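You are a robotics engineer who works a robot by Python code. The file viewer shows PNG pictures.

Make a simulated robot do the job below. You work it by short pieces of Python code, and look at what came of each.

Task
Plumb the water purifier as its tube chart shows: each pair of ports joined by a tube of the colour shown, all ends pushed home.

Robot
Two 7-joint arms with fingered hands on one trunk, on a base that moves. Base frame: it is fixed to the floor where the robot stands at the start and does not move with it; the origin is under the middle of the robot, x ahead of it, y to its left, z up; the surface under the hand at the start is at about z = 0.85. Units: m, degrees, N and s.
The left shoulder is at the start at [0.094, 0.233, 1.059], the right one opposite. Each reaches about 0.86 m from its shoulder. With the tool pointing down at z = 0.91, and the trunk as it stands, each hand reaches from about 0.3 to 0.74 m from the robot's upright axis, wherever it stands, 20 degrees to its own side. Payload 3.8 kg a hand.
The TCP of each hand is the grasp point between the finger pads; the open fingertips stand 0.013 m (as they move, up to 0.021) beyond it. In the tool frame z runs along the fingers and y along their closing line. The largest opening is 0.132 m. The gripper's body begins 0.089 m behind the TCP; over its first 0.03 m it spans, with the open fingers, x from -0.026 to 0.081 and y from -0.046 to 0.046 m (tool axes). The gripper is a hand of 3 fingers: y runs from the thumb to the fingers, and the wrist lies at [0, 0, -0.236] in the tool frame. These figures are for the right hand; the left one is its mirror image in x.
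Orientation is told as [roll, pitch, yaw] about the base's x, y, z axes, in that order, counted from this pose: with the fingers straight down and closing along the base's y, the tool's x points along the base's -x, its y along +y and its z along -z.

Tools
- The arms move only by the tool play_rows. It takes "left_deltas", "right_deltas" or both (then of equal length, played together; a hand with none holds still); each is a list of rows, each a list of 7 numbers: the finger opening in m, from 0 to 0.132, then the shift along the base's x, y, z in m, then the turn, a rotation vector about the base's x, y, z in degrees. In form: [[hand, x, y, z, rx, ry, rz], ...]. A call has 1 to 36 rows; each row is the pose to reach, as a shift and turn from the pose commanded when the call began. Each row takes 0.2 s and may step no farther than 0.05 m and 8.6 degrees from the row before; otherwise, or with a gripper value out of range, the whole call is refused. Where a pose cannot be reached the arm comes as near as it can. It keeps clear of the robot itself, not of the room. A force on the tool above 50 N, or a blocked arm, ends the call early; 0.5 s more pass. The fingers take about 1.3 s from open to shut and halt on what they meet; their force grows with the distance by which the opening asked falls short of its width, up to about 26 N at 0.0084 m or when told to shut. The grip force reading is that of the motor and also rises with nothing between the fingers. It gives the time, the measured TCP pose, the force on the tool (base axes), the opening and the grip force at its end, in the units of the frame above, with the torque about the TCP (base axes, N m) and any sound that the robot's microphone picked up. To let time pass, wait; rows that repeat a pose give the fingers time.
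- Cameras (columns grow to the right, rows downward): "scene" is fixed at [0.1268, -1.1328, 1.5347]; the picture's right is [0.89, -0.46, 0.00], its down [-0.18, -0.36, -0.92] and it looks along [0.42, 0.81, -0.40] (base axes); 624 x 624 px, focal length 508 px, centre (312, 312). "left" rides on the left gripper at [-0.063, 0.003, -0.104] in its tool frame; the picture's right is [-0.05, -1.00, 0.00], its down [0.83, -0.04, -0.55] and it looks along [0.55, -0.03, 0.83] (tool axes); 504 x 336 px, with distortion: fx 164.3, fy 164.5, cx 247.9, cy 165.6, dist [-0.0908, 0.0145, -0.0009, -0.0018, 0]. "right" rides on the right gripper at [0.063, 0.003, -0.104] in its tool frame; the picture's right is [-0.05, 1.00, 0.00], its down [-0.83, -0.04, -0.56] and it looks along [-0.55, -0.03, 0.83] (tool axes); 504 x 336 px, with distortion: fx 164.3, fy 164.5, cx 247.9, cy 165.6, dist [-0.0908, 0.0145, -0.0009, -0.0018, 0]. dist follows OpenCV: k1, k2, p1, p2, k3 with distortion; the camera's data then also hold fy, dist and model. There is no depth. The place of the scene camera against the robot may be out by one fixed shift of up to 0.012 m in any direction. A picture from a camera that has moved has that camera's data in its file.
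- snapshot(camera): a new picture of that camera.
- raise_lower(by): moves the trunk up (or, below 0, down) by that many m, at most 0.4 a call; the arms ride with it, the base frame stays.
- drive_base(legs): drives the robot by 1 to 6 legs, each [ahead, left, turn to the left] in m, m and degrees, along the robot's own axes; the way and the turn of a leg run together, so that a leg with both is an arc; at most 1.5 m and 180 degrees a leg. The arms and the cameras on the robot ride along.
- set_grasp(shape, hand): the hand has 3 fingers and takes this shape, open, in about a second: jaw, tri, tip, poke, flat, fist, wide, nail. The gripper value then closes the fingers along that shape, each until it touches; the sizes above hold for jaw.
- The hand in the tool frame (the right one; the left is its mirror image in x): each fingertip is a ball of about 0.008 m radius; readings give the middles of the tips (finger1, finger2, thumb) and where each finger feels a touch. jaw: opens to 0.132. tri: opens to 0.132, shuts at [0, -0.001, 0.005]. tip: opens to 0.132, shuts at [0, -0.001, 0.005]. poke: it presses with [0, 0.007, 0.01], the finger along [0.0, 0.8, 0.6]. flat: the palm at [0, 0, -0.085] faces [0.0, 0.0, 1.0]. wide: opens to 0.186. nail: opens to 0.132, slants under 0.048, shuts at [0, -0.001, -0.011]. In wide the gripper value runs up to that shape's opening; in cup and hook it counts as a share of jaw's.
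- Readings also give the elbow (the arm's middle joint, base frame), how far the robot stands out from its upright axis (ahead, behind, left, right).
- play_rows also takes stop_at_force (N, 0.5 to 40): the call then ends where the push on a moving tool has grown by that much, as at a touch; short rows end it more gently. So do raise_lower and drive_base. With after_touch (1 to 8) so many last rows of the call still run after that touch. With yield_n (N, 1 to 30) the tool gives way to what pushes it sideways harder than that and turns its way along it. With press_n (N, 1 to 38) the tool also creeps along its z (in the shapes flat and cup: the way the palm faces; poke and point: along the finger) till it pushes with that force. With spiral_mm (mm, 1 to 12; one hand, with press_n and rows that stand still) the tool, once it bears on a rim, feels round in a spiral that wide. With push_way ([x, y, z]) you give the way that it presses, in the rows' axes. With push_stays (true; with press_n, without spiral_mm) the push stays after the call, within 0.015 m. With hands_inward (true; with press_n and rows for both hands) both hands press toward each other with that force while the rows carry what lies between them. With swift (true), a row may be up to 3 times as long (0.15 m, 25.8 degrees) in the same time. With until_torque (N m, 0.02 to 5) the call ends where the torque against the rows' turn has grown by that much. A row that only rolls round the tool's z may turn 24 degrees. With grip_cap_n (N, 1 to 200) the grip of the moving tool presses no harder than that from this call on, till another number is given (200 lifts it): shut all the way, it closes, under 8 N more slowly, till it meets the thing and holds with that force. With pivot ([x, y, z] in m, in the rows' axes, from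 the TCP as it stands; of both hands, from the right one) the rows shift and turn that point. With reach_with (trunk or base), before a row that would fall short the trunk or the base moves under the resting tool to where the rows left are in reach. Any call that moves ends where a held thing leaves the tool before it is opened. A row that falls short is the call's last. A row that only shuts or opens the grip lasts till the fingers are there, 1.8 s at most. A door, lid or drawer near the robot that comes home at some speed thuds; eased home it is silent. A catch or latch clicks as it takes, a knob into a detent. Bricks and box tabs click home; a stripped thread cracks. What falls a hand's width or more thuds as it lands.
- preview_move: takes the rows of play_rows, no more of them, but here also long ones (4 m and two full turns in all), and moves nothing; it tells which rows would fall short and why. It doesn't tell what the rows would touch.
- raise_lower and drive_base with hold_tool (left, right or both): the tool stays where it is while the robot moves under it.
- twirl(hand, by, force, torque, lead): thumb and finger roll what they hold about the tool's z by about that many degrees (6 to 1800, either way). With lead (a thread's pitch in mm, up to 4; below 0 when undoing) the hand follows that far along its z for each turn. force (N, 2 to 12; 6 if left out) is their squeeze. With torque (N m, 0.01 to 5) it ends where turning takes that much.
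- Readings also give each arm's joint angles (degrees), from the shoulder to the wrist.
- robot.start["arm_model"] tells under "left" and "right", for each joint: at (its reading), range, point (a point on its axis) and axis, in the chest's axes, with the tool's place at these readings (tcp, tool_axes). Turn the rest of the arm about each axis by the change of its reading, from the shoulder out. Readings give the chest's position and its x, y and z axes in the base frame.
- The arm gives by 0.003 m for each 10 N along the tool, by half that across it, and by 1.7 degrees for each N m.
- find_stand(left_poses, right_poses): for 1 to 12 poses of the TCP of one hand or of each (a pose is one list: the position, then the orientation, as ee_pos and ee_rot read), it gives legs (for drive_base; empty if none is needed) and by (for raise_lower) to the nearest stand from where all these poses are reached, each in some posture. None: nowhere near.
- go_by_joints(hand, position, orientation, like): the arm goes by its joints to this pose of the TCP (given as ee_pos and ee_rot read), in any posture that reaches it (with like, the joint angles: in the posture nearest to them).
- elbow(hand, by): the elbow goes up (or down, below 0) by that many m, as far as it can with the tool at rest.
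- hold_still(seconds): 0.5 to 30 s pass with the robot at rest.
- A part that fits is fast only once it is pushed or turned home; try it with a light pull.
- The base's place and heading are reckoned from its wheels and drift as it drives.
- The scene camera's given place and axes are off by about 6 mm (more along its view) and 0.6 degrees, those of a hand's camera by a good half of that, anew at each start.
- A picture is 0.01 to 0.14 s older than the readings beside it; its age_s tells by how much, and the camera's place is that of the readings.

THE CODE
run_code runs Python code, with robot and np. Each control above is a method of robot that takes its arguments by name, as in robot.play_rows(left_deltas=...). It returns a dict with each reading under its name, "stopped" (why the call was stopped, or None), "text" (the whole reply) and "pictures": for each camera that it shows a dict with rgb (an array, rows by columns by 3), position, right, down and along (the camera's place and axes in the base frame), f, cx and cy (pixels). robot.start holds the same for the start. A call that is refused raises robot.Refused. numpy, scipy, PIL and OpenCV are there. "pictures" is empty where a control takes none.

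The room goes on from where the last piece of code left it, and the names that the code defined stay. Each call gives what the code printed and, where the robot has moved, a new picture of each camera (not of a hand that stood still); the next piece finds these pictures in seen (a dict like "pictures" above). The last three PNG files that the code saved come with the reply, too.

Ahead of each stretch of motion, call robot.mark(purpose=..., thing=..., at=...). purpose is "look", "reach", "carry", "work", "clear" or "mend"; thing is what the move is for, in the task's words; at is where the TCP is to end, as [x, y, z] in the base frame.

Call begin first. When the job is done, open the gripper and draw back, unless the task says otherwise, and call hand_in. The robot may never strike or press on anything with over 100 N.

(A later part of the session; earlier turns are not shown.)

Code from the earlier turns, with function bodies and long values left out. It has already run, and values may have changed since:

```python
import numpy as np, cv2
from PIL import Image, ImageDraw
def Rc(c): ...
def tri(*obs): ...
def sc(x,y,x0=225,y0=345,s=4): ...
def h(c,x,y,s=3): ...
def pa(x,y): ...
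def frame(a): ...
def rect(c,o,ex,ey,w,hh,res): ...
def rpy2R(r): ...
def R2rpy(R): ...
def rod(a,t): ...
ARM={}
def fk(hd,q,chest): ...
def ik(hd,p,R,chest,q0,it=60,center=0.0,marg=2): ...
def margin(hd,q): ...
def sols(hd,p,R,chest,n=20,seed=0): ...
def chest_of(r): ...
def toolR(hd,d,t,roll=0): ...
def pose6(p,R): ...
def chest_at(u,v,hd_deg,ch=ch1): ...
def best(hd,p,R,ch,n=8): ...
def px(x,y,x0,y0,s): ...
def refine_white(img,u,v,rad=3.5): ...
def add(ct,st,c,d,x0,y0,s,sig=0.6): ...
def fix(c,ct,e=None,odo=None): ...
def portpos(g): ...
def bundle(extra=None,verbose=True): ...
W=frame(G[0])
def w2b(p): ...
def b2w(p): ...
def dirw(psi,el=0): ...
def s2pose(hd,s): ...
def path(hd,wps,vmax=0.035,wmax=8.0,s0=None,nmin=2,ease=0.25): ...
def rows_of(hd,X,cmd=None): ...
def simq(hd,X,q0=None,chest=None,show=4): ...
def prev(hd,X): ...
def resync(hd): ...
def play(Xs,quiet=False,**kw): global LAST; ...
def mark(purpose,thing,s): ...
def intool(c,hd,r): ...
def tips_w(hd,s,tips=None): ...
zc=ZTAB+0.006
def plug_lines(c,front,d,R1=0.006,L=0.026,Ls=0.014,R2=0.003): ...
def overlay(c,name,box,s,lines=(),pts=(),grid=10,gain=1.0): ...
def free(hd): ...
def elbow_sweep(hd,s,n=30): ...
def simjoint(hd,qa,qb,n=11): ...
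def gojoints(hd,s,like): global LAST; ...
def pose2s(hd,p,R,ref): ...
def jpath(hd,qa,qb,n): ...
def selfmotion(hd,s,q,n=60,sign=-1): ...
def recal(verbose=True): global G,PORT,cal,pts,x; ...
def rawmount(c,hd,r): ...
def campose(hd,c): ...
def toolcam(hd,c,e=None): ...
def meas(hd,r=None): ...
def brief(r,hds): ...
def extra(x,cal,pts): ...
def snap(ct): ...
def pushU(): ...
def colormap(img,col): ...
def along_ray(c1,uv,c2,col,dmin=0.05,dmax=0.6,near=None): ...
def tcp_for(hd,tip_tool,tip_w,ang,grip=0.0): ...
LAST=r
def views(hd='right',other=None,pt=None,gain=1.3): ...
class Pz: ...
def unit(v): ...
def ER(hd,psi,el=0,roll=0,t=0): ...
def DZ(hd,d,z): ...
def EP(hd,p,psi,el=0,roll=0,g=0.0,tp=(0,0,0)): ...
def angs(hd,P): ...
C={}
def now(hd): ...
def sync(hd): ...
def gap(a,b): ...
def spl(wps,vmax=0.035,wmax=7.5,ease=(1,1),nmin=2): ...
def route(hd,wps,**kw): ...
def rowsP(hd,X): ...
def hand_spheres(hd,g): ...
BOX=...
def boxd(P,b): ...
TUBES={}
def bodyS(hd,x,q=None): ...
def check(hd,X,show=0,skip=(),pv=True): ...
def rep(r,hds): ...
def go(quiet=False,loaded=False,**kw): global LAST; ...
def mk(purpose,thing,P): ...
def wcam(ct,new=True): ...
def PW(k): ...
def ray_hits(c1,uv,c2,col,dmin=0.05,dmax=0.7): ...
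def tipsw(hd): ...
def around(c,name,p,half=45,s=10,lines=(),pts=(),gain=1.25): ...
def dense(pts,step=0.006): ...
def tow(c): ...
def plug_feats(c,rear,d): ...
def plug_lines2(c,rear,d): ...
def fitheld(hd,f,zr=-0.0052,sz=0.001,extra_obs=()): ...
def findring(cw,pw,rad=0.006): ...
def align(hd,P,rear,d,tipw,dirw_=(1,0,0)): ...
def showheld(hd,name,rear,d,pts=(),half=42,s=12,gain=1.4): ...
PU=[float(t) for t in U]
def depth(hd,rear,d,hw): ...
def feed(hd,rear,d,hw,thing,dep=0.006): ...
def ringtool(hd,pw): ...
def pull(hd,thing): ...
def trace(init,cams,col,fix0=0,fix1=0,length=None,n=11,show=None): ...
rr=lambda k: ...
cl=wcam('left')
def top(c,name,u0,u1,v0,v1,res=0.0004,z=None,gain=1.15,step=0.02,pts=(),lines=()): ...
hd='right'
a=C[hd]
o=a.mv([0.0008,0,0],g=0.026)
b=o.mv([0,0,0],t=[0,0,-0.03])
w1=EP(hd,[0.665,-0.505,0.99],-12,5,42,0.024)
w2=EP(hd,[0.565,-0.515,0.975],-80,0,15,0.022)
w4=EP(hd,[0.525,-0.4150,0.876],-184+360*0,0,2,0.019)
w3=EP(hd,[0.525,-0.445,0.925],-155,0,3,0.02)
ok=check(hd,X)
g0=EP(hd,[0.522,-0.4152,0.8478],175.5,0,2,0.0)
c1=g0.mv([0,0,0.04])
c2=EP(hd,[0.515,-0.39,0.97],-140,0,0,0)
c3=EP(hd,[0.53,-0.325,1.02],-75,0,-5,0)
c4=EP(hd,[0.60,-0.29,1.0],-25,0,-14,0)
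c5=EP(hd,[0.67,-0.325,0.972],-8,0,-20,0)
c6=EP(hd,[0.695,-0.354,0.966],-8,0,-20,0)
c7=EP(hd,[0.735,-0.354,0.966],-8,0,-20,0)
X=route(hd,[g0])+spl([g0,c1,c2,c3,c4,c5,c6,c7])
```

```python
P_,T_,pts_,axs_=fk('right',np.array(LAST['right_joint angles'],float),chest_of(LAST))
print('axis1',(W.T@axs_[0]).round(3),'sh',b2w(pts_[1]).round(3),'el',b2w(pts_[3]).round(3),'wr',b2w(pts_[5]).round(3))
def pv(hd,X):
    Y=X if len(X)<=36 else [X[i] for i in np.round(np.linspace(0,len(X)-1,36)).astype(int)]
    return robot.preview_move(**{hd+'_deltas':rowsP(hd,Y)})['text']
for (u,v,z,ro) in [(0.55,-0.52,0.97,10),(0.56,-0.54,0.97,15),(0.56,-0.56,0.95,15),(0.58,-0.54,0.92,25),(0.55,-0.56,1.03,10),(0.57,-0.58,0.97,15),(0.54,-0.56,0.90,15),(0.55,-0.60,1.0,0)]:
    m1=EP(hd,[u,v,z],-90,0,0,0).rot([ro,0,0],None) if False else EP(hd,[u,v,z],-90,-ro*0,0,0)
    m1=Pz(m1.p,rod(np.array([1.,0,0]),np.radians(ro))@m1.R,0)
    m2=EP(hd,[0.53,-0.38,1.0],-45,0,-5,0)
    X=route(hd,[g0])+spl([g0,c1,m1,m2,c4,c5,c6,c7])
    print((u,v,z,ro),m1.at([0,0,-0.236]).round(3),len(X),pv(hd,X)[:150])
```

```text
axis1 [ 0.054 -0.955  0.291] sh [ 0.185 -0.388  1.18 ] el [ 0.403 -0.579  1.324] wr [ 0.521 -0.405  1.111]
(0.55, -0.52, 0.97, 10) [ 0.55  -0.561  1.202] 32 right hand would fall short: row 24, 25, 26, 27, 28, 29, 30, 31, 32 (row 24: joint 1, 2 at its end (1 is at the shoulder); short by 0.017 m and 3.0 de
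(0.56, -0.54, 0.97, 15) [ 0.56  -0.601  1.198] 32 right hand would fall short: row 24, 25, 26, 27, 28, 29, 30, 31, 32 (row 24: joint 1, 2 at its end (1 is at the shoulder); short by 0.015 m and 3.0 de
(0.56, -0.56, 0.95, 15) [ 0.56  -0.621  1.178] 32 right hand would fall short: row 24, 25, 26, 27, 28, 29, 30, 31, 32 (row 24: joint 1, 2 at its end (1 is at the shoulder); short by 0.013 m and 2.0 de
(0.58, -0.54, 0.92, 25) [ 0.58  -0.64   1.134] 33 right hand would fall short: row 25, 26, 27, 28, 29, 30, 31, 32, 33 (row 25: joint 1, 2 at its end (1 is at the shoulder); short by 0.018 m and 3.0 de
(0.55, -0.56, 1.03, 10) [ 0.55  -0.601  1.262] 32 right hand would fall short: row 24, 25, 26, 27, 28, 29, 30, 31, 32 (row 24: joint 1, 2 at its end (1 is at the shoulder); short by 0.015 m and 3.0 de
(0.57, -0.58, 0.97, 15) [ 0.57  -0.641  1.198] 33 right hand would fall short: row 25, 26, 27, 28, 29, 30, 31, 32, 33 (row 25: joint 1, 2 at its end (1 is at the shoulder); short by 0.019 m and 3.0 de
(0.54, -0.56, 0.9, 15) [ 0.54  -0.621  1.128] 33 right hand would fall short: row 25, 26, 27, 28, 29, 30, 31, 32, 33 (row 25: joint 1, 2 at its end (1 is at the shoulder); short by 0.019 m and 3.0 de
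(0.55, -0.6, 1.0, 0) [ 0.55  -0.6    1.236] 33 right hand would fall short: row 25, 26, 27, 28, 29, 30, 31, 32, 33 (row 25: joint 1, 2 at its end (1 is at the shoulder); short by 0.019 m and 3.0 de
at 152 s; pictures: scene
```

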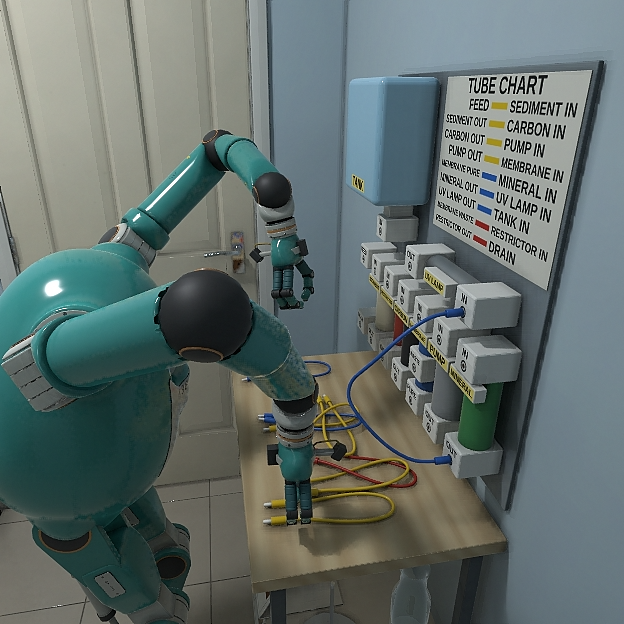

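```python
def jsim(hd,q0,q1,g,n=21,skip=()):
    ch=chest_of(LAST); best={}
    for i,t in enumerate(np.linspace(0,1,n)):
        q=np.array(q0)*(1-t)+np.array(q1)*t; P,T,pts,_=fk(hd,q,ch); x=Pz(b2w(P),W.T@T,g); S_,r_=bodyS(hd,x,q)
        ds={k:(boxd(S_,b)-r_).min() for k,b in BOX.items()}
        for k,tb in TUBES.items():
            if k not in skip: ds[k]=(np.linalg.norm(S_[:,None]-tb[None],axis=2).min(1)-r_-0.003).min()
        if i%2==0: print(i,x.p.round(3),angs(hd,x).round(0),'el',b2w(pts[3]).round(2),{k:round(v,3) for k,v in ds.items() if v<0.05})
q0=np.array(LAST['right_joint angles'],float); ch=chest_of(LAST)
hv=EP(hd,[0.522,-0.4152,0.885],175.5,0,2,0.019)
for like in ([60,77,-58,131,79,-85,161],[85,70,-85,128,85,-70,160],[110,70,-115,126,92,-55,160]):
    q1,e=ik(hd,w2b(hv.p),W@hv.R,ch,like); print(q1.round(),e); jsim(hd,q0,q1,0.019)
```

```text
[ 61.  78. -57. 132.  81. -86. 162.] 1.5343675173587423e-06
0 [ 0.521 -0.413  0.875] [176.  -0.   2.] el [ 0.4  -0.58  1.32] {'table': np.float64(0.026), 'B1': np.float64(0.042)}
2 [ 0.536 -0.479  0.908] [170.  -5.   7.] el [ 0.36 -0.6   1.34] {}
4 [ 0.536 -0.531  0.932] [164.  -9.   8.] el [ 0.32 -0.63  1.35] {}
6 [ 0.528 -0.566  0.944] [158. -11.   8.] el [ 0.29 -0.65  1.34] {}
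8 [ 0.518 -0.583  0.943] [154. -10.   6.] el [ 0.26 -0.67  1.32] {}
10 [ 0.51  -0.582  0.932] [151.  -9.   4.] el [ 0.25 -0.69  1.28] {}
12 [ 0.507 -0.564  0.916] [151.  -6.   2.] el [ 0.25 -0.7   1.25] {}
14 [ 0.509 -0.534  0.9  ] [154.  -4.   0.] el [ 0.27 -0.71  1.21] {}
16 [ 0.513 -0.495  0.889] [159.  -1.  -1.] el [ 0.3  -0.7   1.18] {'table': np.float64(0.041)}
18 [ 0.518 -0.454  0.884] [167.  -0.  -0.] el [ 0.34 -0.69  1.16] {'table': np.float64(0.036)}
20 [ 0.522 -0.415  0.885] [175.  -0.   2.] el [ 0.38 -0.67  1.16] {'table': np.float64(0.037), 'B1': np.float64(0.04)}
[ 85.  82. -86. 132.  84. -73. 163.] 0.00014158690452500144
0 [ 0.521 -0.413  0.875] [176.  -0.   2.] el [ 0.4  -0.58  1.32] {'table': np.float64(0.026), 'B1': np.float64(0.042)}
2 [ 0.538 -0.485  0.91 ] [169.  -6.   7.] el [ 0.36 -0.6   1.35] {}
4 [ 0.539 -0.54   0.936] [162. -10.   8.] el [ 0.32 -0.62  1.36] {}
6 [ 0.53  -0.575  0.947] [155. -12.   6.] el [ 0.28 -0.65  1.35] {}
8 [ 0.521 -0.588  0.943] [150. -11.   3.] el [ 0.26 -0.67  1.32] {}
10 [ 0.515 -0.58   0.928] [148.  -9.  -0.] el [ 0.25 -0.69  1.29] {}
12 [ 0.515 -0.554  0.91 ] [149.  -6.  -3.] el [ 0.25 -0.7   1.26] {}
14 [ 0.517 -0.516  0.894] [153.  -3.  -5.] el [ 0.28 -0.7   1.23] {'table': np.float64(0.045)}
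16 [ 0.52  -0.475  0.885] [159.  -1.  -5.] el [ 0.31 -0.7   1.21] {'table': np.float64(0.035)}
18 [ 0.521 -0.439  0.882] [167.   0.  -3.] el [ 0.35 -0.68  1.21] {'table': np.float64(0.033)}
20 [ 0.522 -0.415  0.885] [175.  -0.   2.] el [ 0.39 -0.66  1.22] {'table': np.float64(0.037), 'B1': np.float64(0.04)}
[ 112.   79. -119.  132.   87.  -58.  165.] 9.079133772151116e-05
0 [ 0.521 -0.413  0.875] [176.  -0.   2.] el [ 0.4  -0.58  1.32] {'table': np.float64(0.026), 'B1': np.float64(0.042)}
2 [ 0.541 -0.494  0.914] [167.  -7.   6.] el [ 0.35 -0.6   1.35] {}
4 [ 0.541 -0.552  0.94 ] [159. -11.   6.] el [ 0.31 -0.63  1.36] {}
6 [ 0.532 -0.583  0.946] [151. -13.   2.] el [ 0.27 -0.65  1.35] {}
8 [ 0.525 -0.586  0.934] [145. -11.  -3.] el [ 0.25 -0.67  1.32] {}
10 [ 0.523 -0.563  0.913] [144.  -7.  -8.] el [ 0.24 -0.69  1.28] {}
12 [ 0.526 -0.521  0.893] [147.  -3. -11.] el [ 0.26 -0.7   1.25] {'table': np.float64(0.042)}
14 [ 0.527 -0.473  0.88 ] [152.  -0. -12.] el [ 0.3  -0.7   1.23] {'table': np.float64(0.028)}
16 [ 0.525 -0.432  0.874] [160.   1. -11.] el [ 0.34 -0.68  1.23] {'table': np.float64(0.023)}
18 [ 0.521 -0.41   0.875] [168.   1.  -6.] el [ 0.38 -0.66  1.25] {'table': np.float64(0.025)}
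20 [ 0.522 -0.415  0.885] [175.   0.   2.] el [ 0.41 -0.63  1.29] {'table': np.float64(0.037), 'B1': np.float64(0.04)}
at 152 s; pictures: none, as the robot has not moved
```

```python
def byj(hd,P,like):
    global LAST
    r=robot.go_by_joints(hand=hd,position=[float(t) for t in w2b(P.p)],orientation=[float(t) for t in R2rpy(W@P.R)],like=[float(t) for t in like]); LAST=r
    C[hd]=Pz(P.p,P.R,C[hd].g); rep(r,[hd]); m=now(hd); C[hd]=Pz((m.p+P.p)/2,P.R,C[hd].g); return r
hv=EP(hd,[0.522,-0.4152,0.882],175.5,0,2,0.019)
q1,e=ik(hd,w2b(hv.p),W@hv.R,ch,[68,78,-66,131,81,-82,161])
mk('reach','yellow tube (PUMP OUT - MEMBRANE IN), first end',hv)
r=byj(hd,hv,q1)
cr=wcam('right'); f=top(cr,'a.png',0.45,0.60,-0.49,-0.33,0.00016,step=0.01,pts=tipsw('right')+[now(hd).p])
X=route(hd,[g0])+spl([g0,c1,c2,c3,c4,c5,c6,c7]); check(hd,X,show=4)
```

```text
right t 156.6 p [ 0.5225 -0.4145  0.8814] ang [175.5   0.2   2.1] err [ 0.5  0.7 -0.6] F [ 0.7 -0.2 -0.2] Fm  w 0.0194 gf 0.0 q [66, 80, -65, 132, 81, -82, 162]
   0 [63, 78, -66, 130, 77, -80, 162] 0.0001
   4 [70, 82, -62, 133, 87, -84, 150] 0.0001
   8 [82, 84, -65, 135, 96, -85, 123] 0.0
   12 [92, 80, -70, 132, 103, -86, 96] 0.0
   16 [101, 73, -75, 127, 108, -88, 69] 0.0
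   20 [107, 64, -82, 118, 109, -90, 41] 0.0
   24 [111, 52, -90, 105, 107, -92, 8] 0.0
   28 [108, 48, -98, 84, 98, -91, -26] 0.0
   30 [108, 44, -98, 73, 98, -92, -33] 0.0
right rows 31 margin 9 ikerr 0.0001 q end [108, 44, -98, 73, 98, -92, -33] {'table': (-0.0, 1, 18), 'unit': (-0.009, 30, 36), 'uv': (-0.009, 30, 36), 'B1': (0.013, 26, 24)}
   every row is in reach
at 157 s; pictures: scene, right, a.png
```

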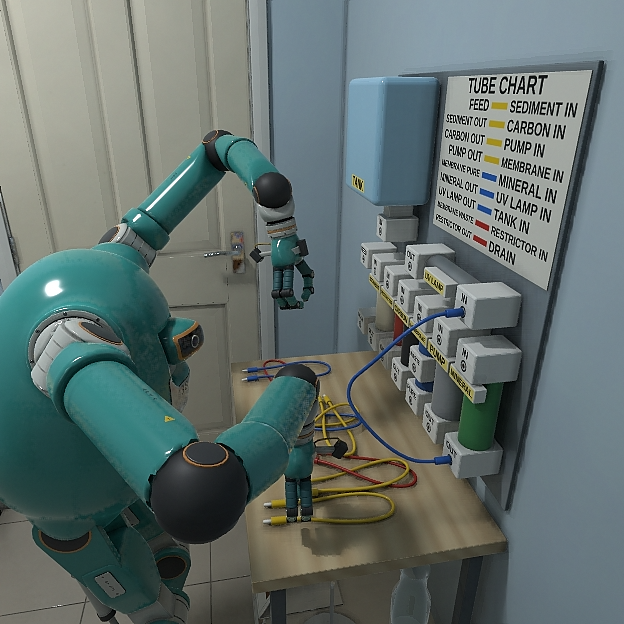

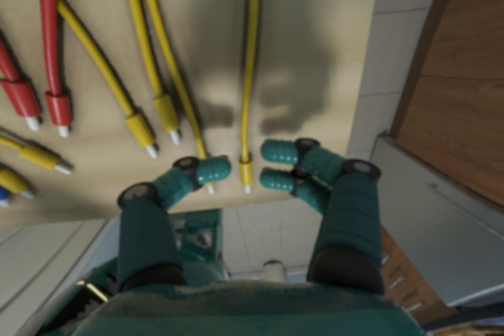

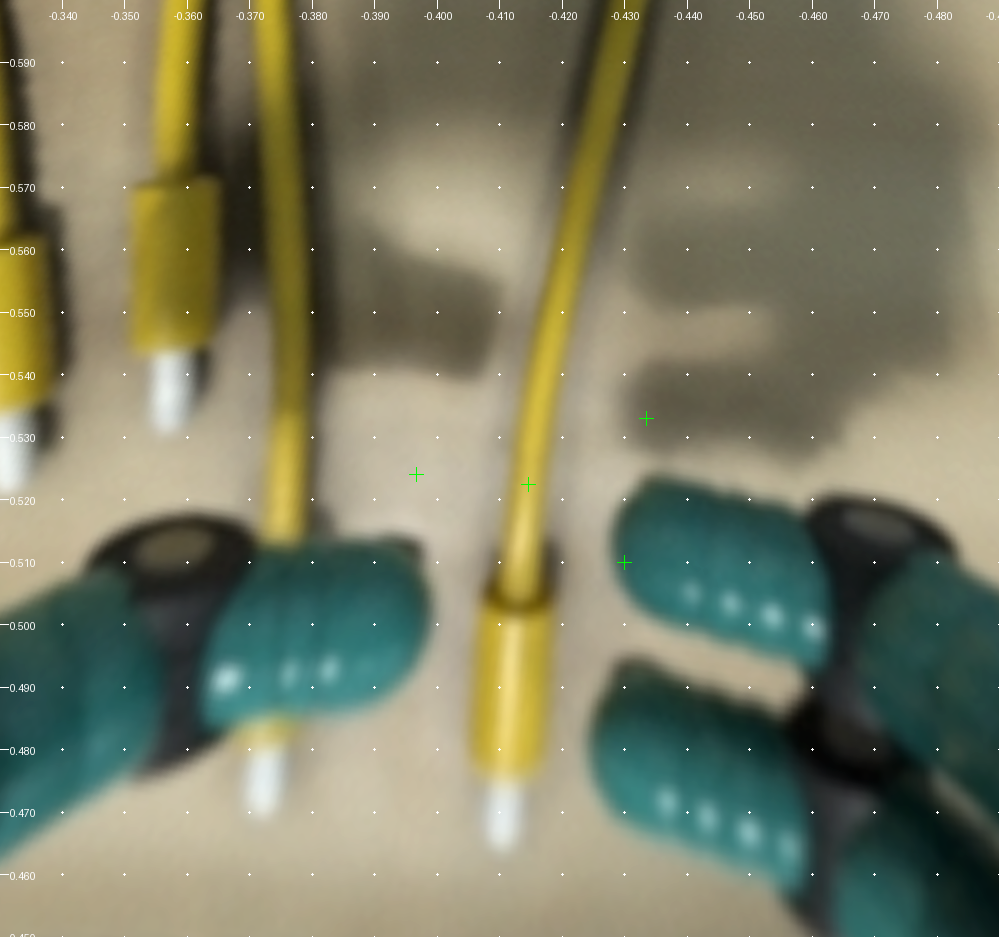

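```python
DN=[0,0,-1]
g0=EP(hd,[0.5232,-0.4148,0.8492],175.5,0,2,0.017)
mk('reach','yellow tube (PUMP OUT - MEMBRANE IN), first end',g0)
r=go(right=route(hd,[g0],vmax=0.012),loaded=True)
a=C[hd]
r=go(right=[a.mv([0,0,0],g=0.017)]*2+[a.mv([0,0,0],g=0.0)]*3,press_n=3,push_way=DN,grip_cap_n=9)
C[hd].g=0
cr=wcam('right'); overlay(cr,'a.png',(190,130,300,230),9,gain=1.3)
```

```text
right t 157.9 p [ 0.5238 -0.4146  0.8494] ang [175.5   0.3   1.9] err [0.6 0.2 0.2] F [-0.1 -0.3  2.3] Fm  w 0.0177 gf 0.1 q [64, 77, -68, 129, 76, -79, 162]
right t 159.8 p [ 0.5235 -0.4147  0.8495] ang [175.5   0.2   2. ] err [0.3 0.1 0.3] F [-0.6  0.3  2.4] Fm [0.2 0.2 2.4] w 0.0001 gf 8.5 q [64, 77, -68, 129, 76, -79, 162]
   tips [[0.0122, 0.0049, -0.0106], [-0.0118, 0.0049, -0.009], [0.0001, -0.0111, -0.011]] touch None
at 160 s; pictures: scene, right, a.png
```

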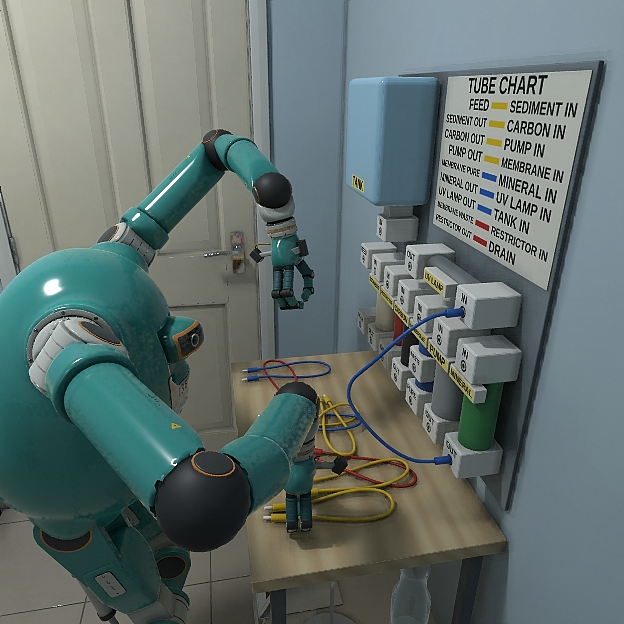

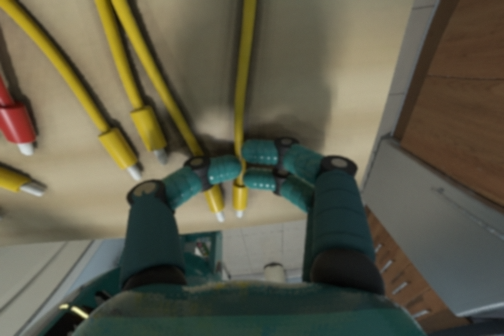

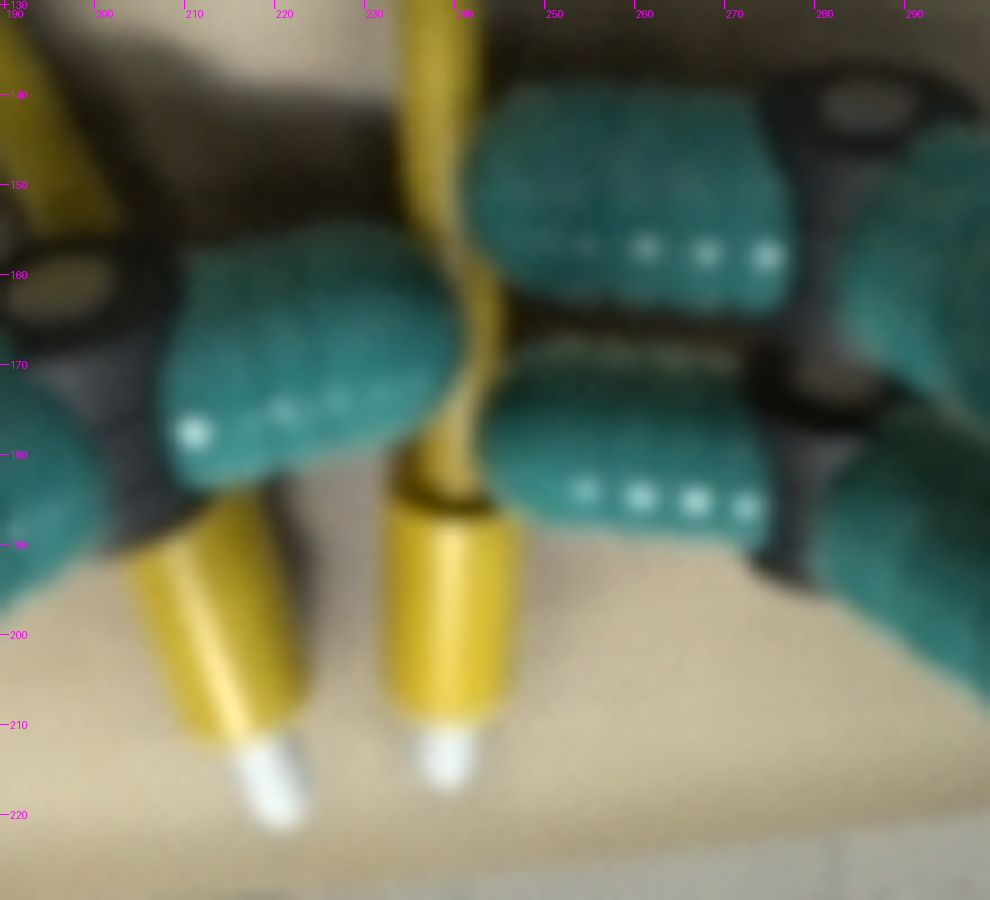

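```python
a=C[hd]; mk('carry','yellow tube (PUMP OUT - MEMBRANE IN), first end',c6)
r=go(right=[a.mv([0,0,z]) for z in (0.004,0.012,0.020,0.028,0.038)])
cr=wcam('right'); overlay(cr,'a.png',(190,130,300,230),9,gain=1.3)
```

```text
right t 161.5 p [ 0.5237 -0.4149  0.8882] ang [175.5   0.2   2.1] err [ 0.2 -0.2  0.7] F [ 0.7 -0.4 -0.5] Fm  w 0.0001 gf 8.6 q [67, 80, -65, 131, 82, -82, 162]
   tips [[0.0122, 0.0049, -0.0106], [-0.0118, 0.0049, -0.009], [0.0001, -0.0111, -0.011]] touch None
at 161 s; pictures: scene, right, a.png
```

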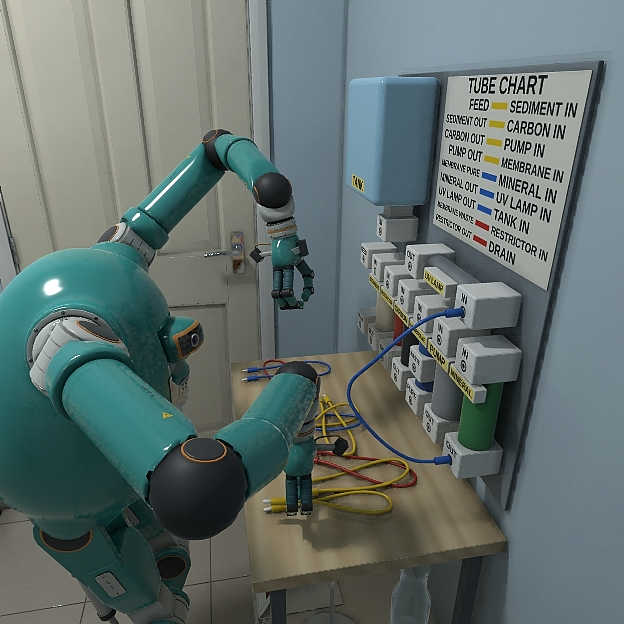

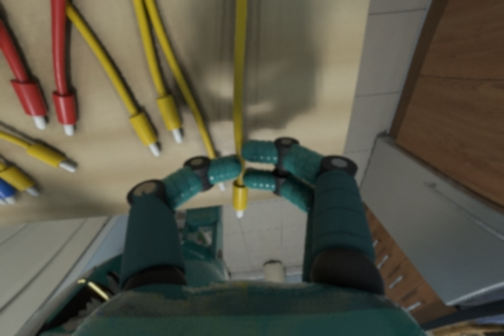

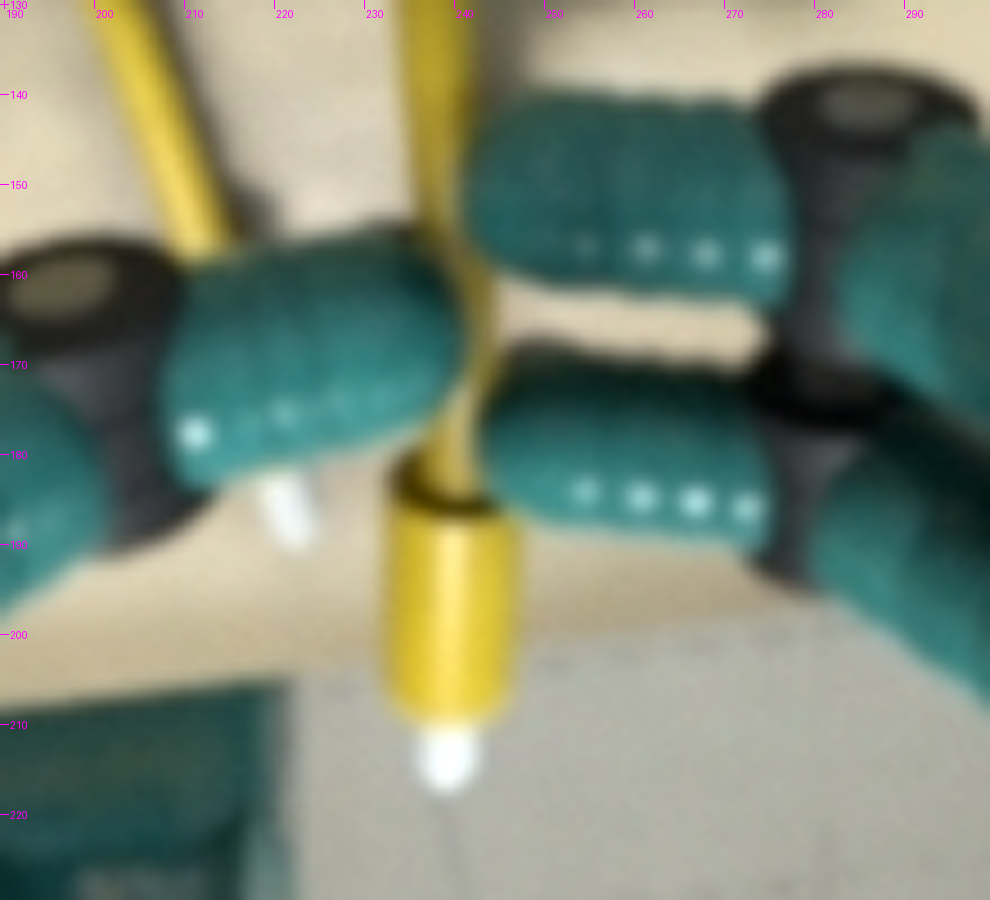

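```python
def portpose(hd,rear,d,hw,gap_,roll,lean=3.0,dpsi=0.0):
    "tool pose with plug tip gap_ before hole hw, plug along +u, hand rolled; lean back at least `lean`"
    R=EP(hd,[0,0,0],0,0,roll).R
    pit=max(np.arctan2(d[2],np.hypot(d[0],d[1])),np.radians(lean)); h=unit([d[0],d[1],0]); d2=h*np.cos(pit)+np.array([0,0,np.sin(pit)])
    # tool-frame triad (d2,n,d2xn) -> wall triad
    n=unit(np.array([0,0,1.])-d2*d2[2]); A=np.array([d2,n,np.cross(d2,n)]).T
    e=np.array([1.,0,0]); nw=R[:,2]; B=np.array([e,nw,np.cross(e,nw)]).T; R=rod(nw,np.radians(dpsi))@B@A.T
    return Pz(np.array(hw)-[gap_,0,0]-R@(rear+d*0.0409),R,0)
rear,d=fitheld(hd,[(239.9,186.8),(239.1,209.8),(239.2,217.3)],zr=-0.0062)
hw=PW('pump_out')
pe=portpose(hd,rear,d,hw,0.022,-18,4); pf=portpose(hd,rear,d,hw,-0.0154,-18,4); print(pe.p,angs(hd,pe),pf.p)
c2=EP(hd,[0.515,-0.395,0.97],-145,0,0,0); c3=EP(hd,[0.525,-0.335,1.02],-80,0,-4,0); c4=EP(hd,[0.59,-0.295,1.005],-22,2,-12,0); c5=pe.mv([-0.035,0.025,0.008])
X=route(hd,[c2,c3,c4,c5,pe],vmax=0.03); check(hd,X+[pf],show=4)
showheld(hd,'a.png',rear,d)
```

```text
held: rear [-17.   -4.8  -6.2] yaw,pitch [-5.6  0. ] tip [-57.7  -8.8  -6.2] res [-0.1 -0.   0.3  0.1 -0.2 -0.   0.   0. ]
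[ 0.6988 -0.354   0.9578] [  6.5829   2.0498 -18.3143] [ 0.7362 -0.354   0.9578]
   0 [68, 81, -65, 132, 84, -82, 159] 0.0001
   4 [80, 84, -66, 135, 94, -84, 132] 0.0
   8 [90, 82, -69, 133, 102, -85, 104] 0.0
   12 [98, 77, -74, 129, 107, -87, 78] 0.0
   16 [104, 69, -79, 124, 108, -88, 51] 0.0
   20 [109, 59, -86, 114, 106, -90, 22] 0.0
   24 [110, 53, -94, 105, 99, -89, -12] 0.0
   28 [107, 52, -96, 93, 92, -86, -35] 0.0
   29 [106, 48, -96, 82, 92, -86, -42] 0.0
right rows 30 margin 9 ikerr 0.0001 q end [106, 48, -96, 82, 92, -86, -42] {'unit': (0.004, 29, 39), 'uv': (0.017, 29, 36), 'B1': (0.008, 24, 24)}
   every row is in reach
at 161 s; pictures: scene, a.png
```

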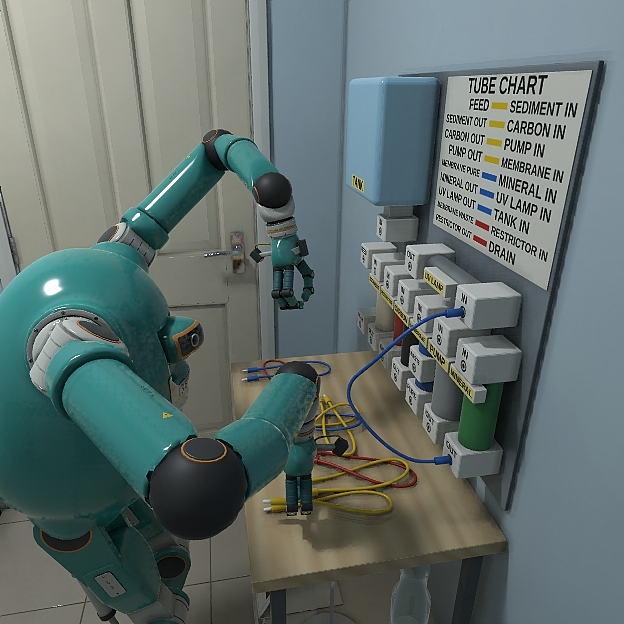

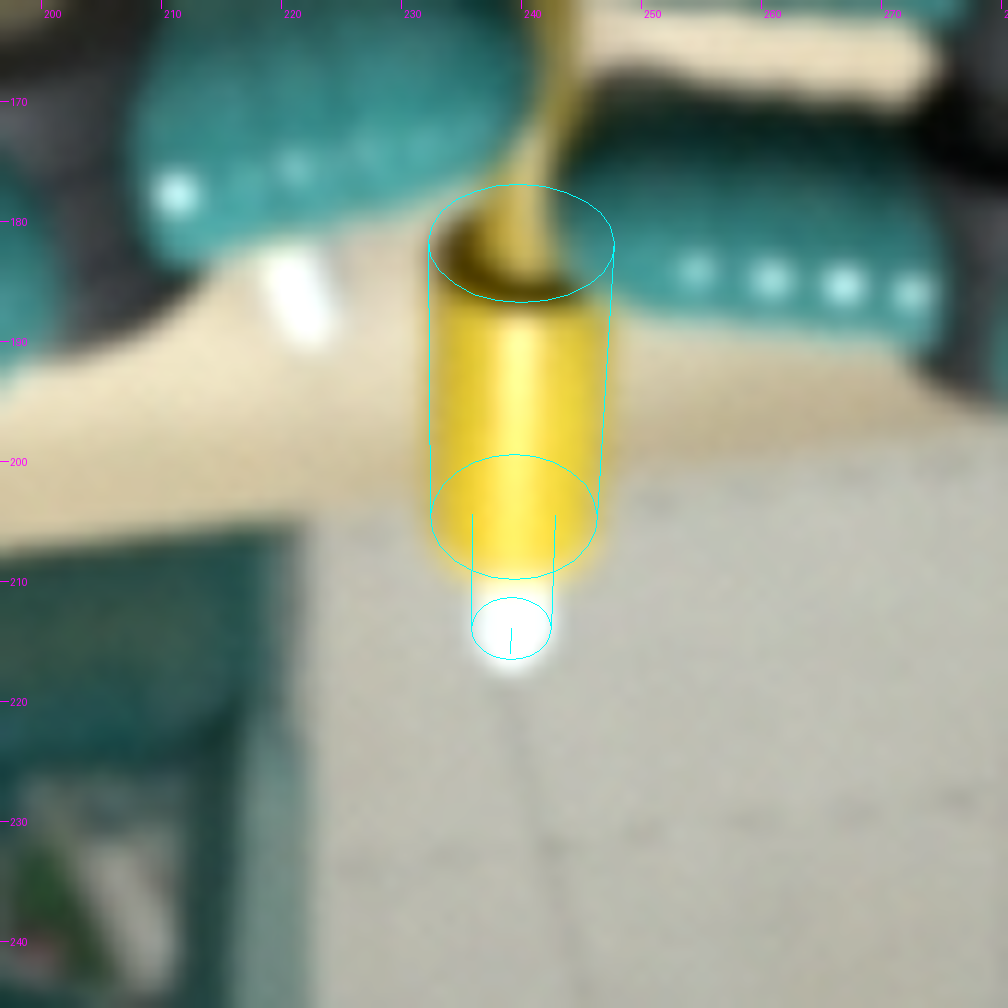

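```python
pe=portpose(hd,rear,d,hw,0.020,-19,5); c5=pe.mv([-0.035,0.03,0.008])
X=route(hd,[c2,c3,c4,c5,pe],vmax=0.03)
if check(hd,X):
    mk('carry','yellow tube (PUMP OUT - MEMBRANE IN), first end',pe); r=go(right=X)
    cr=wcam('right'); h_,s_=findring(cr,hw); print((h_-hw)*1000,s_); showheld(hd,'a.png',rear,d,[h_])
    cl=wcam('left'); Image.fromarray(cl['rgb']).resize((1260,840),Image.BICUBIC).save('b.png')
```

```text
right rows 29 margin 9 ikerr 0.0001 q end [107, 51, -97, 93, 90, -86, -34] {'B1': (0.01, 24, 24)}
   every row is in reach
right t 167.7 p [ 0.7017 -0.354   0.9554] ang [  6.8   2.6 -19.3] err [ 0.7  0.5 -1.4] F [-0.5  1.3  0.6] Fm  w 0.0001 gf 9.3 q [96, 51, -82, 93, 83, -96, -35]
   tips [[0.0124, 0.0063, -0.0102], [-0.0118, 0.0041, -0.0114], [0.0001, -0.0111, -0.011]] touch None
[0.  1.  0.2] 0.37108967555620875
at 172 s; pictures: scene, right, a.png, b.png
```

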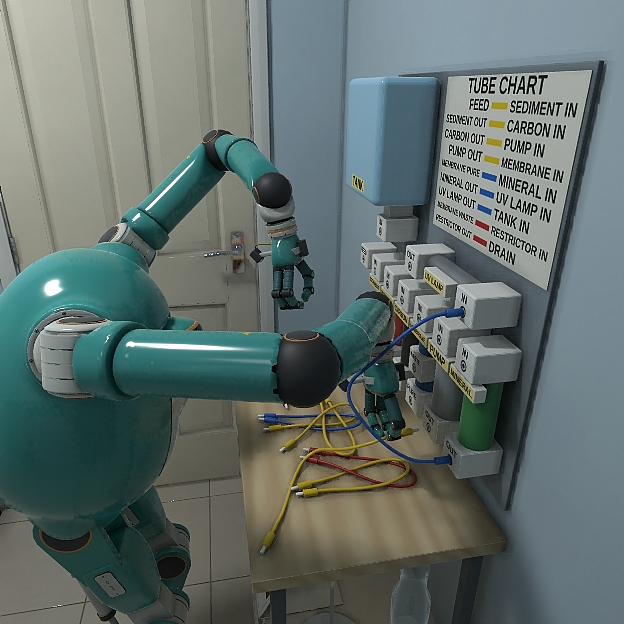

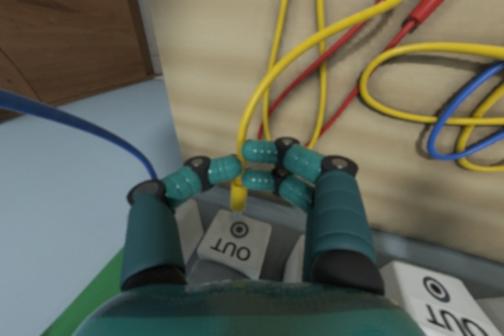

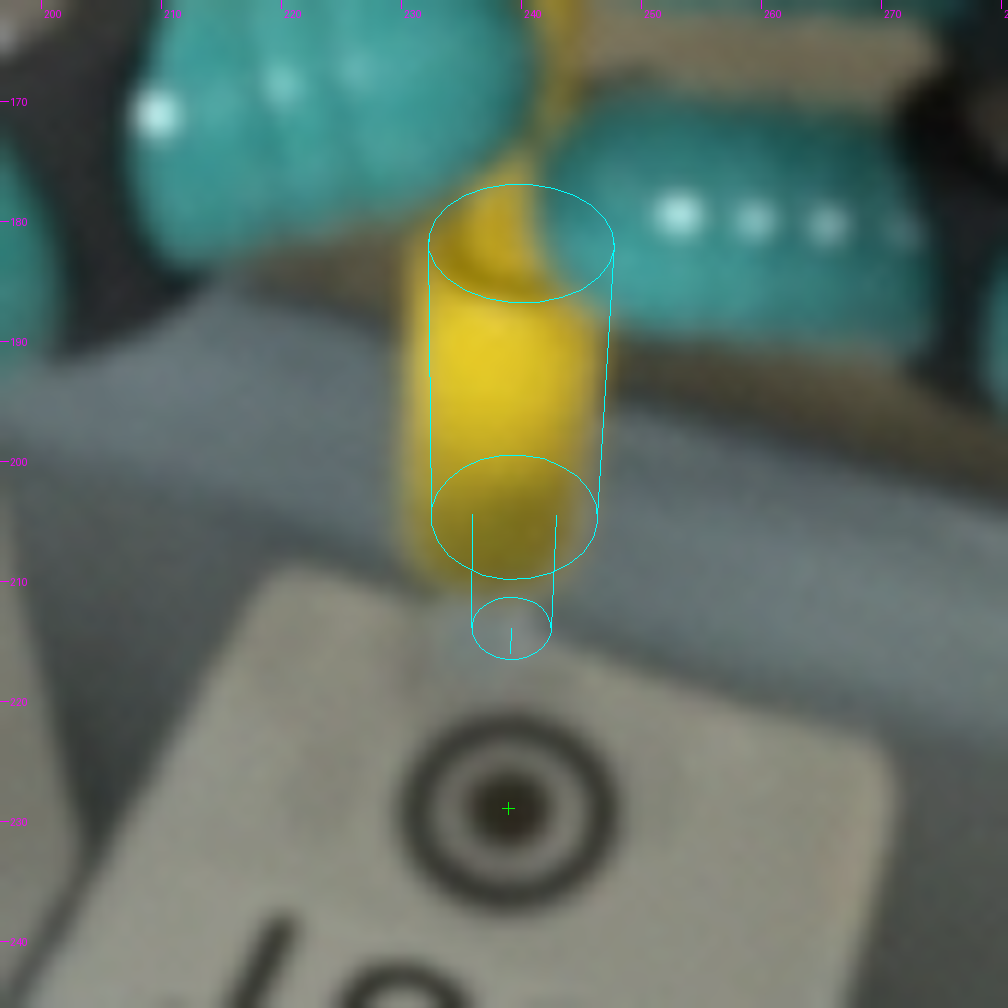

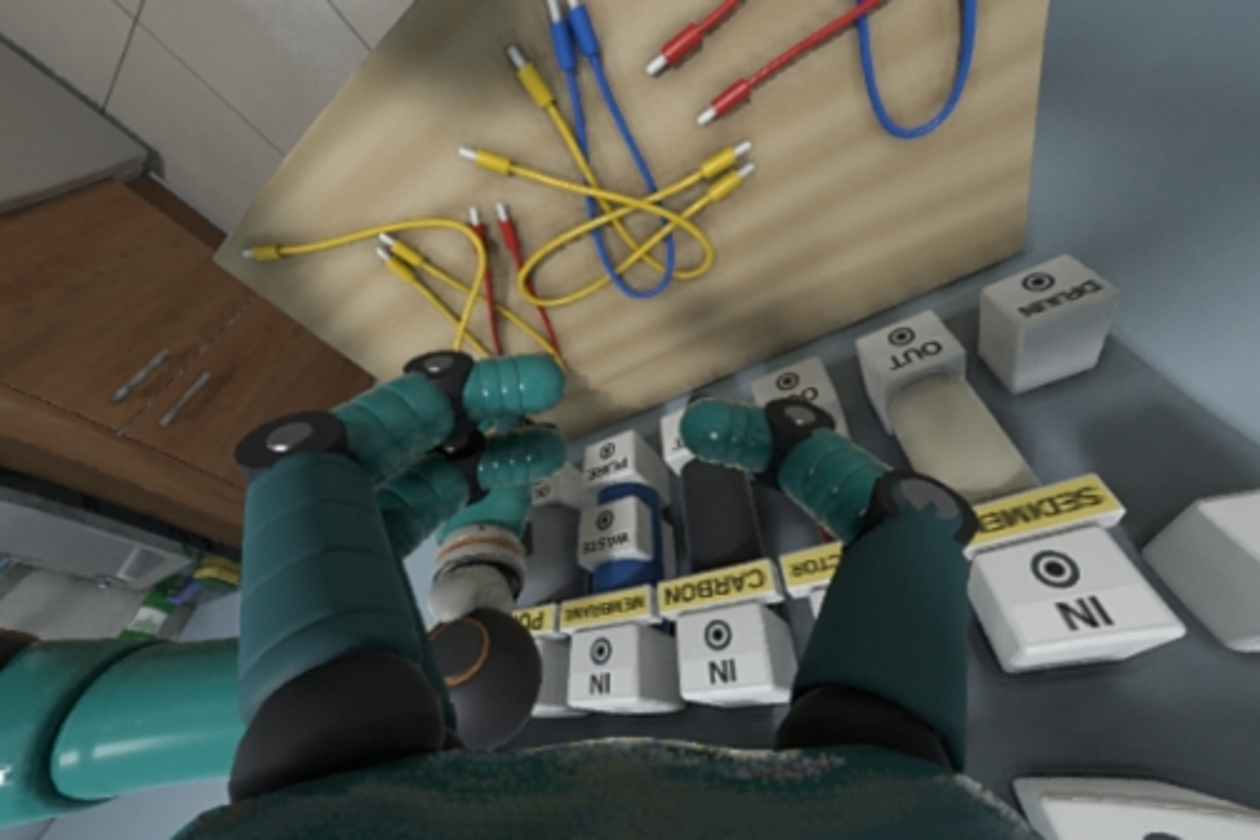

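```python
rear,d=fitheld(hd,[(238.3,187.0),(237.2,211.3),(236.3,219.3)],zr=-0.0065)
showheld(hd,'a.png',rear,d,[h_],half=32,s=14,gain=1.6)
cs=wcam('scene'); P=now(hd)
around(cs,'b.png',P.at(rear+d*0.035),(32,22),16,plug_lines2(cs,P.at(rear),P.R@d),[h_],1.3)
print(depth(hd,rear,d,h_))
```

```text
held: rear [-17.2  -5.8  -6.5] yaw,pitch [-7.3 -2.8] tip [-57.7 -11.   -8.5] res [ 0.1  0.1 -0.5 -0.2  0.4  0.1 -0.  -0.2]
[-19.2914  -2.1394   1.0848]
at 174 s; pictures: a.png, b.png
```

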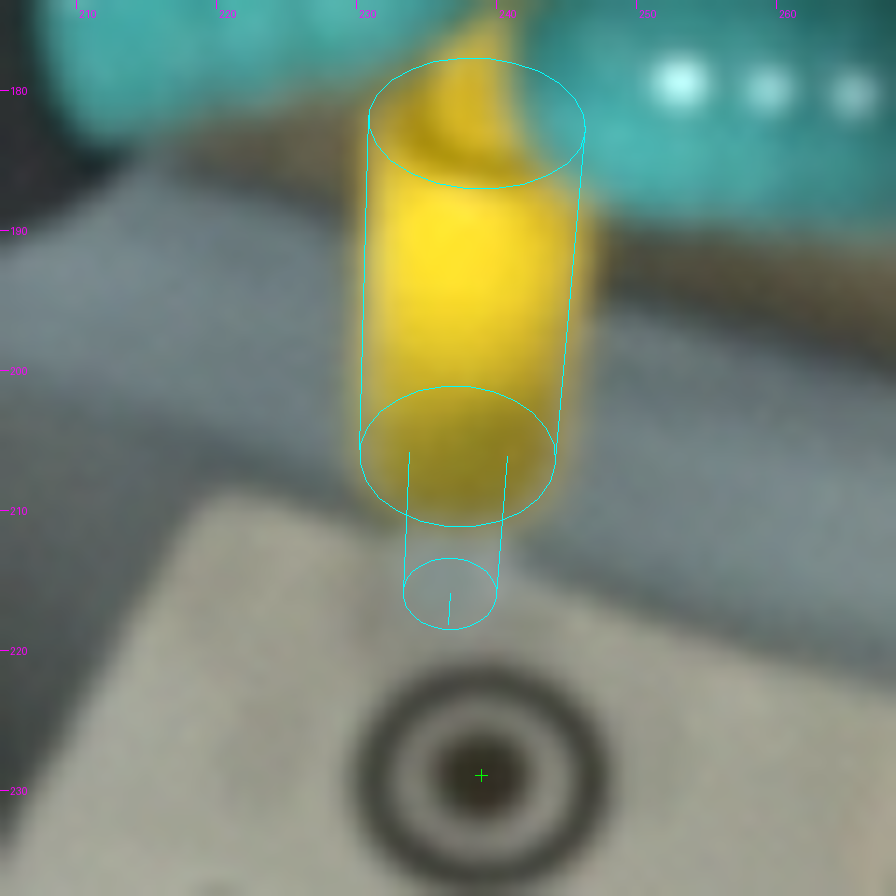

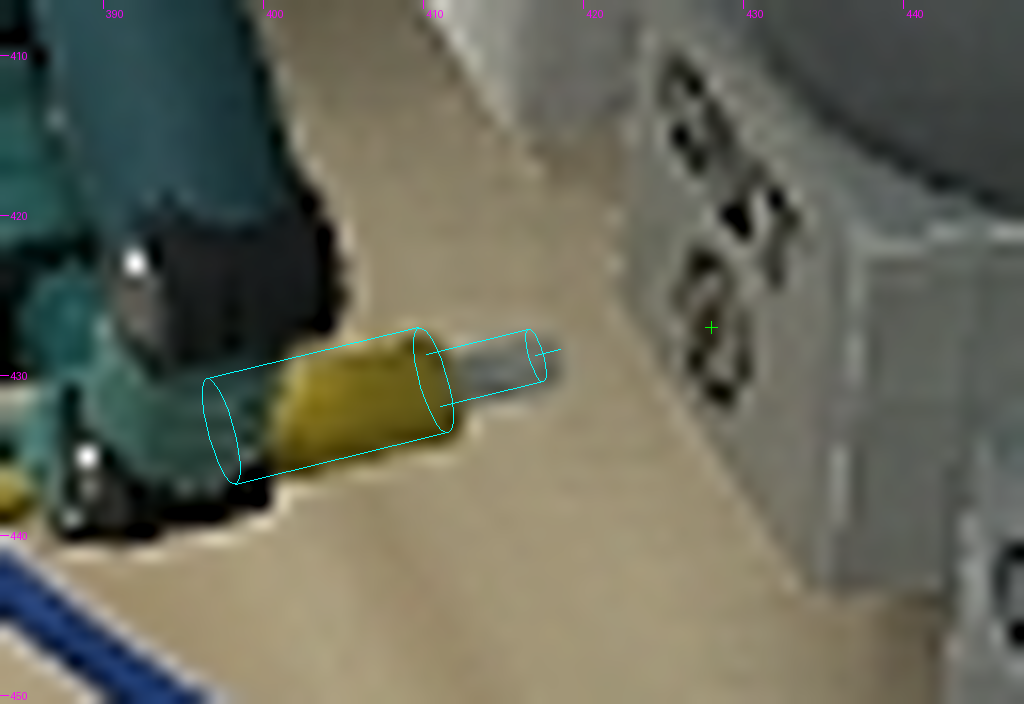

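```python
rear,d=fitheld(hd,[(238.3,187.0),(237.2,211.3),(236.3,219.3)],zr=-0.0062,extra_obs=[(cs,0.0409,np.array([418.5,429.2]),0.4)])
def feed2(hd,rear,d,hw,thing,roll,lean,dep=0.006,dpsi=0,stop=3.5):
    a=portpose(hd,rear,d,hw,0.005,roll,lean,dpsi); b=portpose(hd,rear,d,hw,-dep,roll,lean,dpsi)
    mk('work',thing,b.mv([0.0154-dep,0,0])); C[hd].g=0
    X=spl([C[hd],a],vmax=0.005,ease=(1,0))+spl([a,b],vmax=0.004,ease=(0,0))
    r=go(**{hd:X},stop_at_force=stop,loaded=True); C[hd].g=0; dp=depth(hd,rear,d,hw); print('depth',dp.round(1)); return dp
print(depth(hd,rear,d,h_))
th='yellow tube at PUMP OUT'
dp=feed2(hd,rear,d,h_,th,-19,4)
cr=wcam('right'); showheld(hd,'a.png',rear,d,[h_],half=32,s=14,gain=1.6)
```

```text
held: rear [-17.5  -5.9  -6.3] yaw,pitch [-7.4 -2.3] tip [-58.  -11.1  -7.9] res [ 0.1  0.3 -0.5 -0.6  0.3 -0.6 -0.1 -0.2  0.7 -1.3]
[-18.9531  -2.3677   0.5329]
right t 175.7 p [ 0.7249 -0.354   0.9562] ang [  8.    1.4 -19.2] err [-1.4 -0.7  0. ] F [-2.5  0.  -1.9] Fm  w 0.0001 gf 9.1 q [98, 48, -83, 85, 83, -95, -41]
   tips [[0.0115, 0.0058, -0.0094], [-0.0118, 0.0041, -0.0114], [0.0001, -0.0111, -0.011]] touch [None, [-0.0183, 0.0002, -0.0099], None]
depth [ 4.6 -1.   0. ]
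at 176 s; pictures: scene, right, a.png
```

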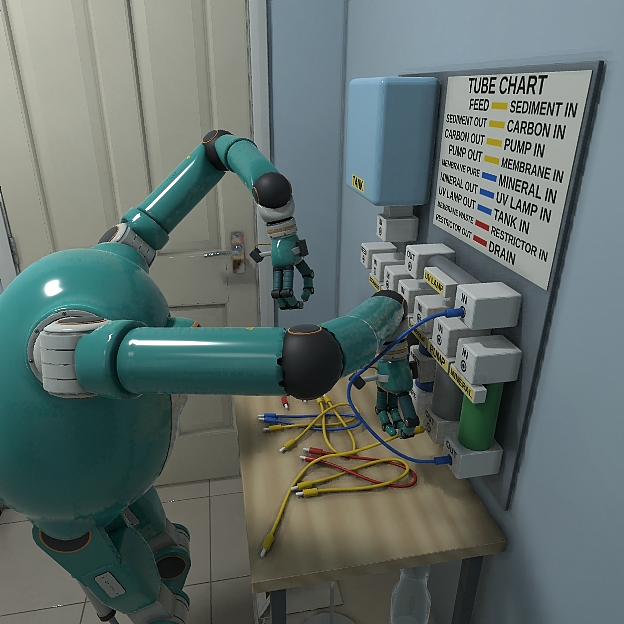

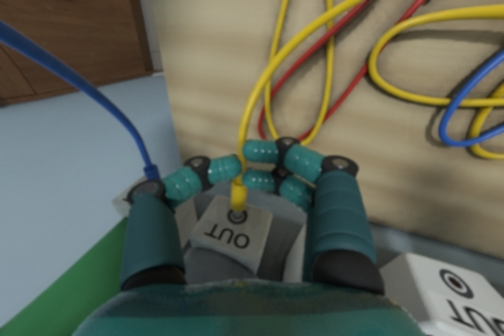

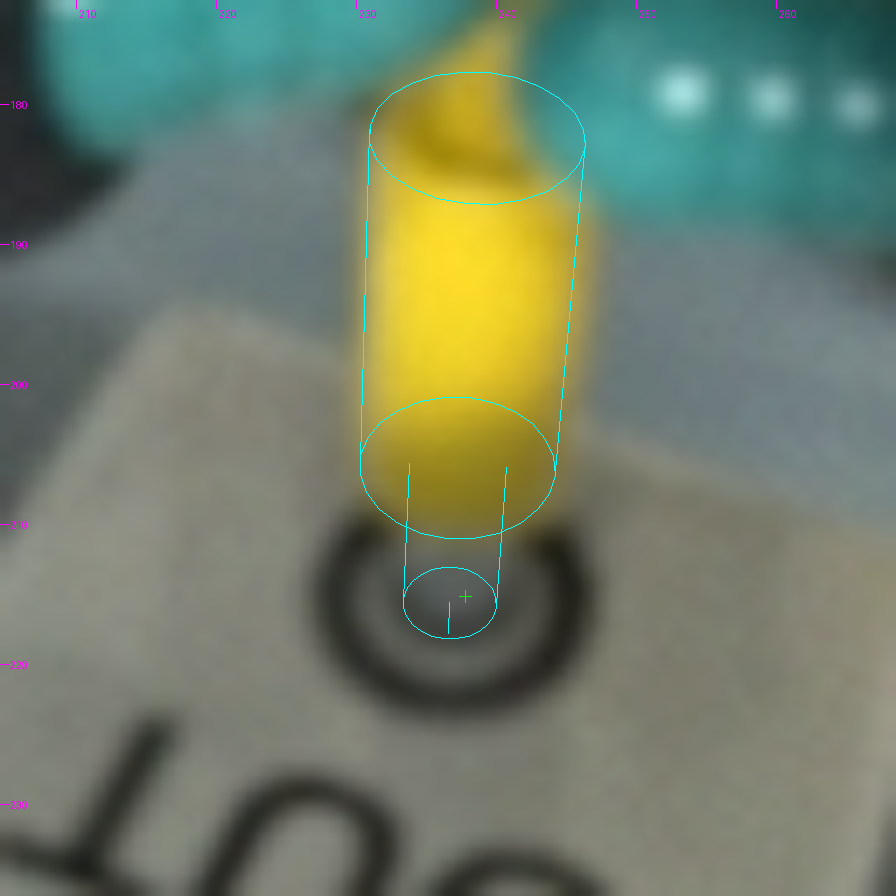

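```python
def push(hd,rear,d,hw,thing,N=17,n=12,k=0.6):
    P=now(hd); a=C[hd]; a.g=0; e=hw-P.at(rear); e[0]=0; e=e*k
    mk('work',thing,P.mv([0.0154-depth(hd,rear,d,hw)[0]/1000,0,0])); print('side shift',(e*1000).round(1))
    r=go(**{hd:[a.mv(e*min(1,(i+1)/5)) for i in range(n)]},press_n=N,push_way=PU); C[hd].g=0; print('depth',depth(hd,rear,d,hw).round(1)); return r
r=push(hd,rear,d,h_,th)
cr=wcam('right'); showheld(hd,'a.png',rear,d,[h_],half=32,s=14,gain=1.6)
cs=wcam('scene'); around(cs,'b.png',h_,(32,22),16,(),[h_],1.3)
```

```text
side shift [0.  1.4 2.5]
right t 178.3 p [ 0.7313 -0.3517  0.9575] ang [  8.1   1.  -19.3] err [ 5.   0.2 -1.1] F [-17.   -0.6  -0.6] Fm [-15.    0.3  -0.3] w 0.0001 gf 8.7 q [98, 47, -83, 82, 84, -96, -43]
   tips [[0.0124, 0.0056, -0.0102], [-0.0118, 0.0041, -0.0114], [0.0001, -0.0111, -0.011]] touch [None, [-0.0162, -0.001, -0.0056], None]
depth [11.1  1.4  1. ]
at 178 s; pictures: scene, right, a.png, b.png
```

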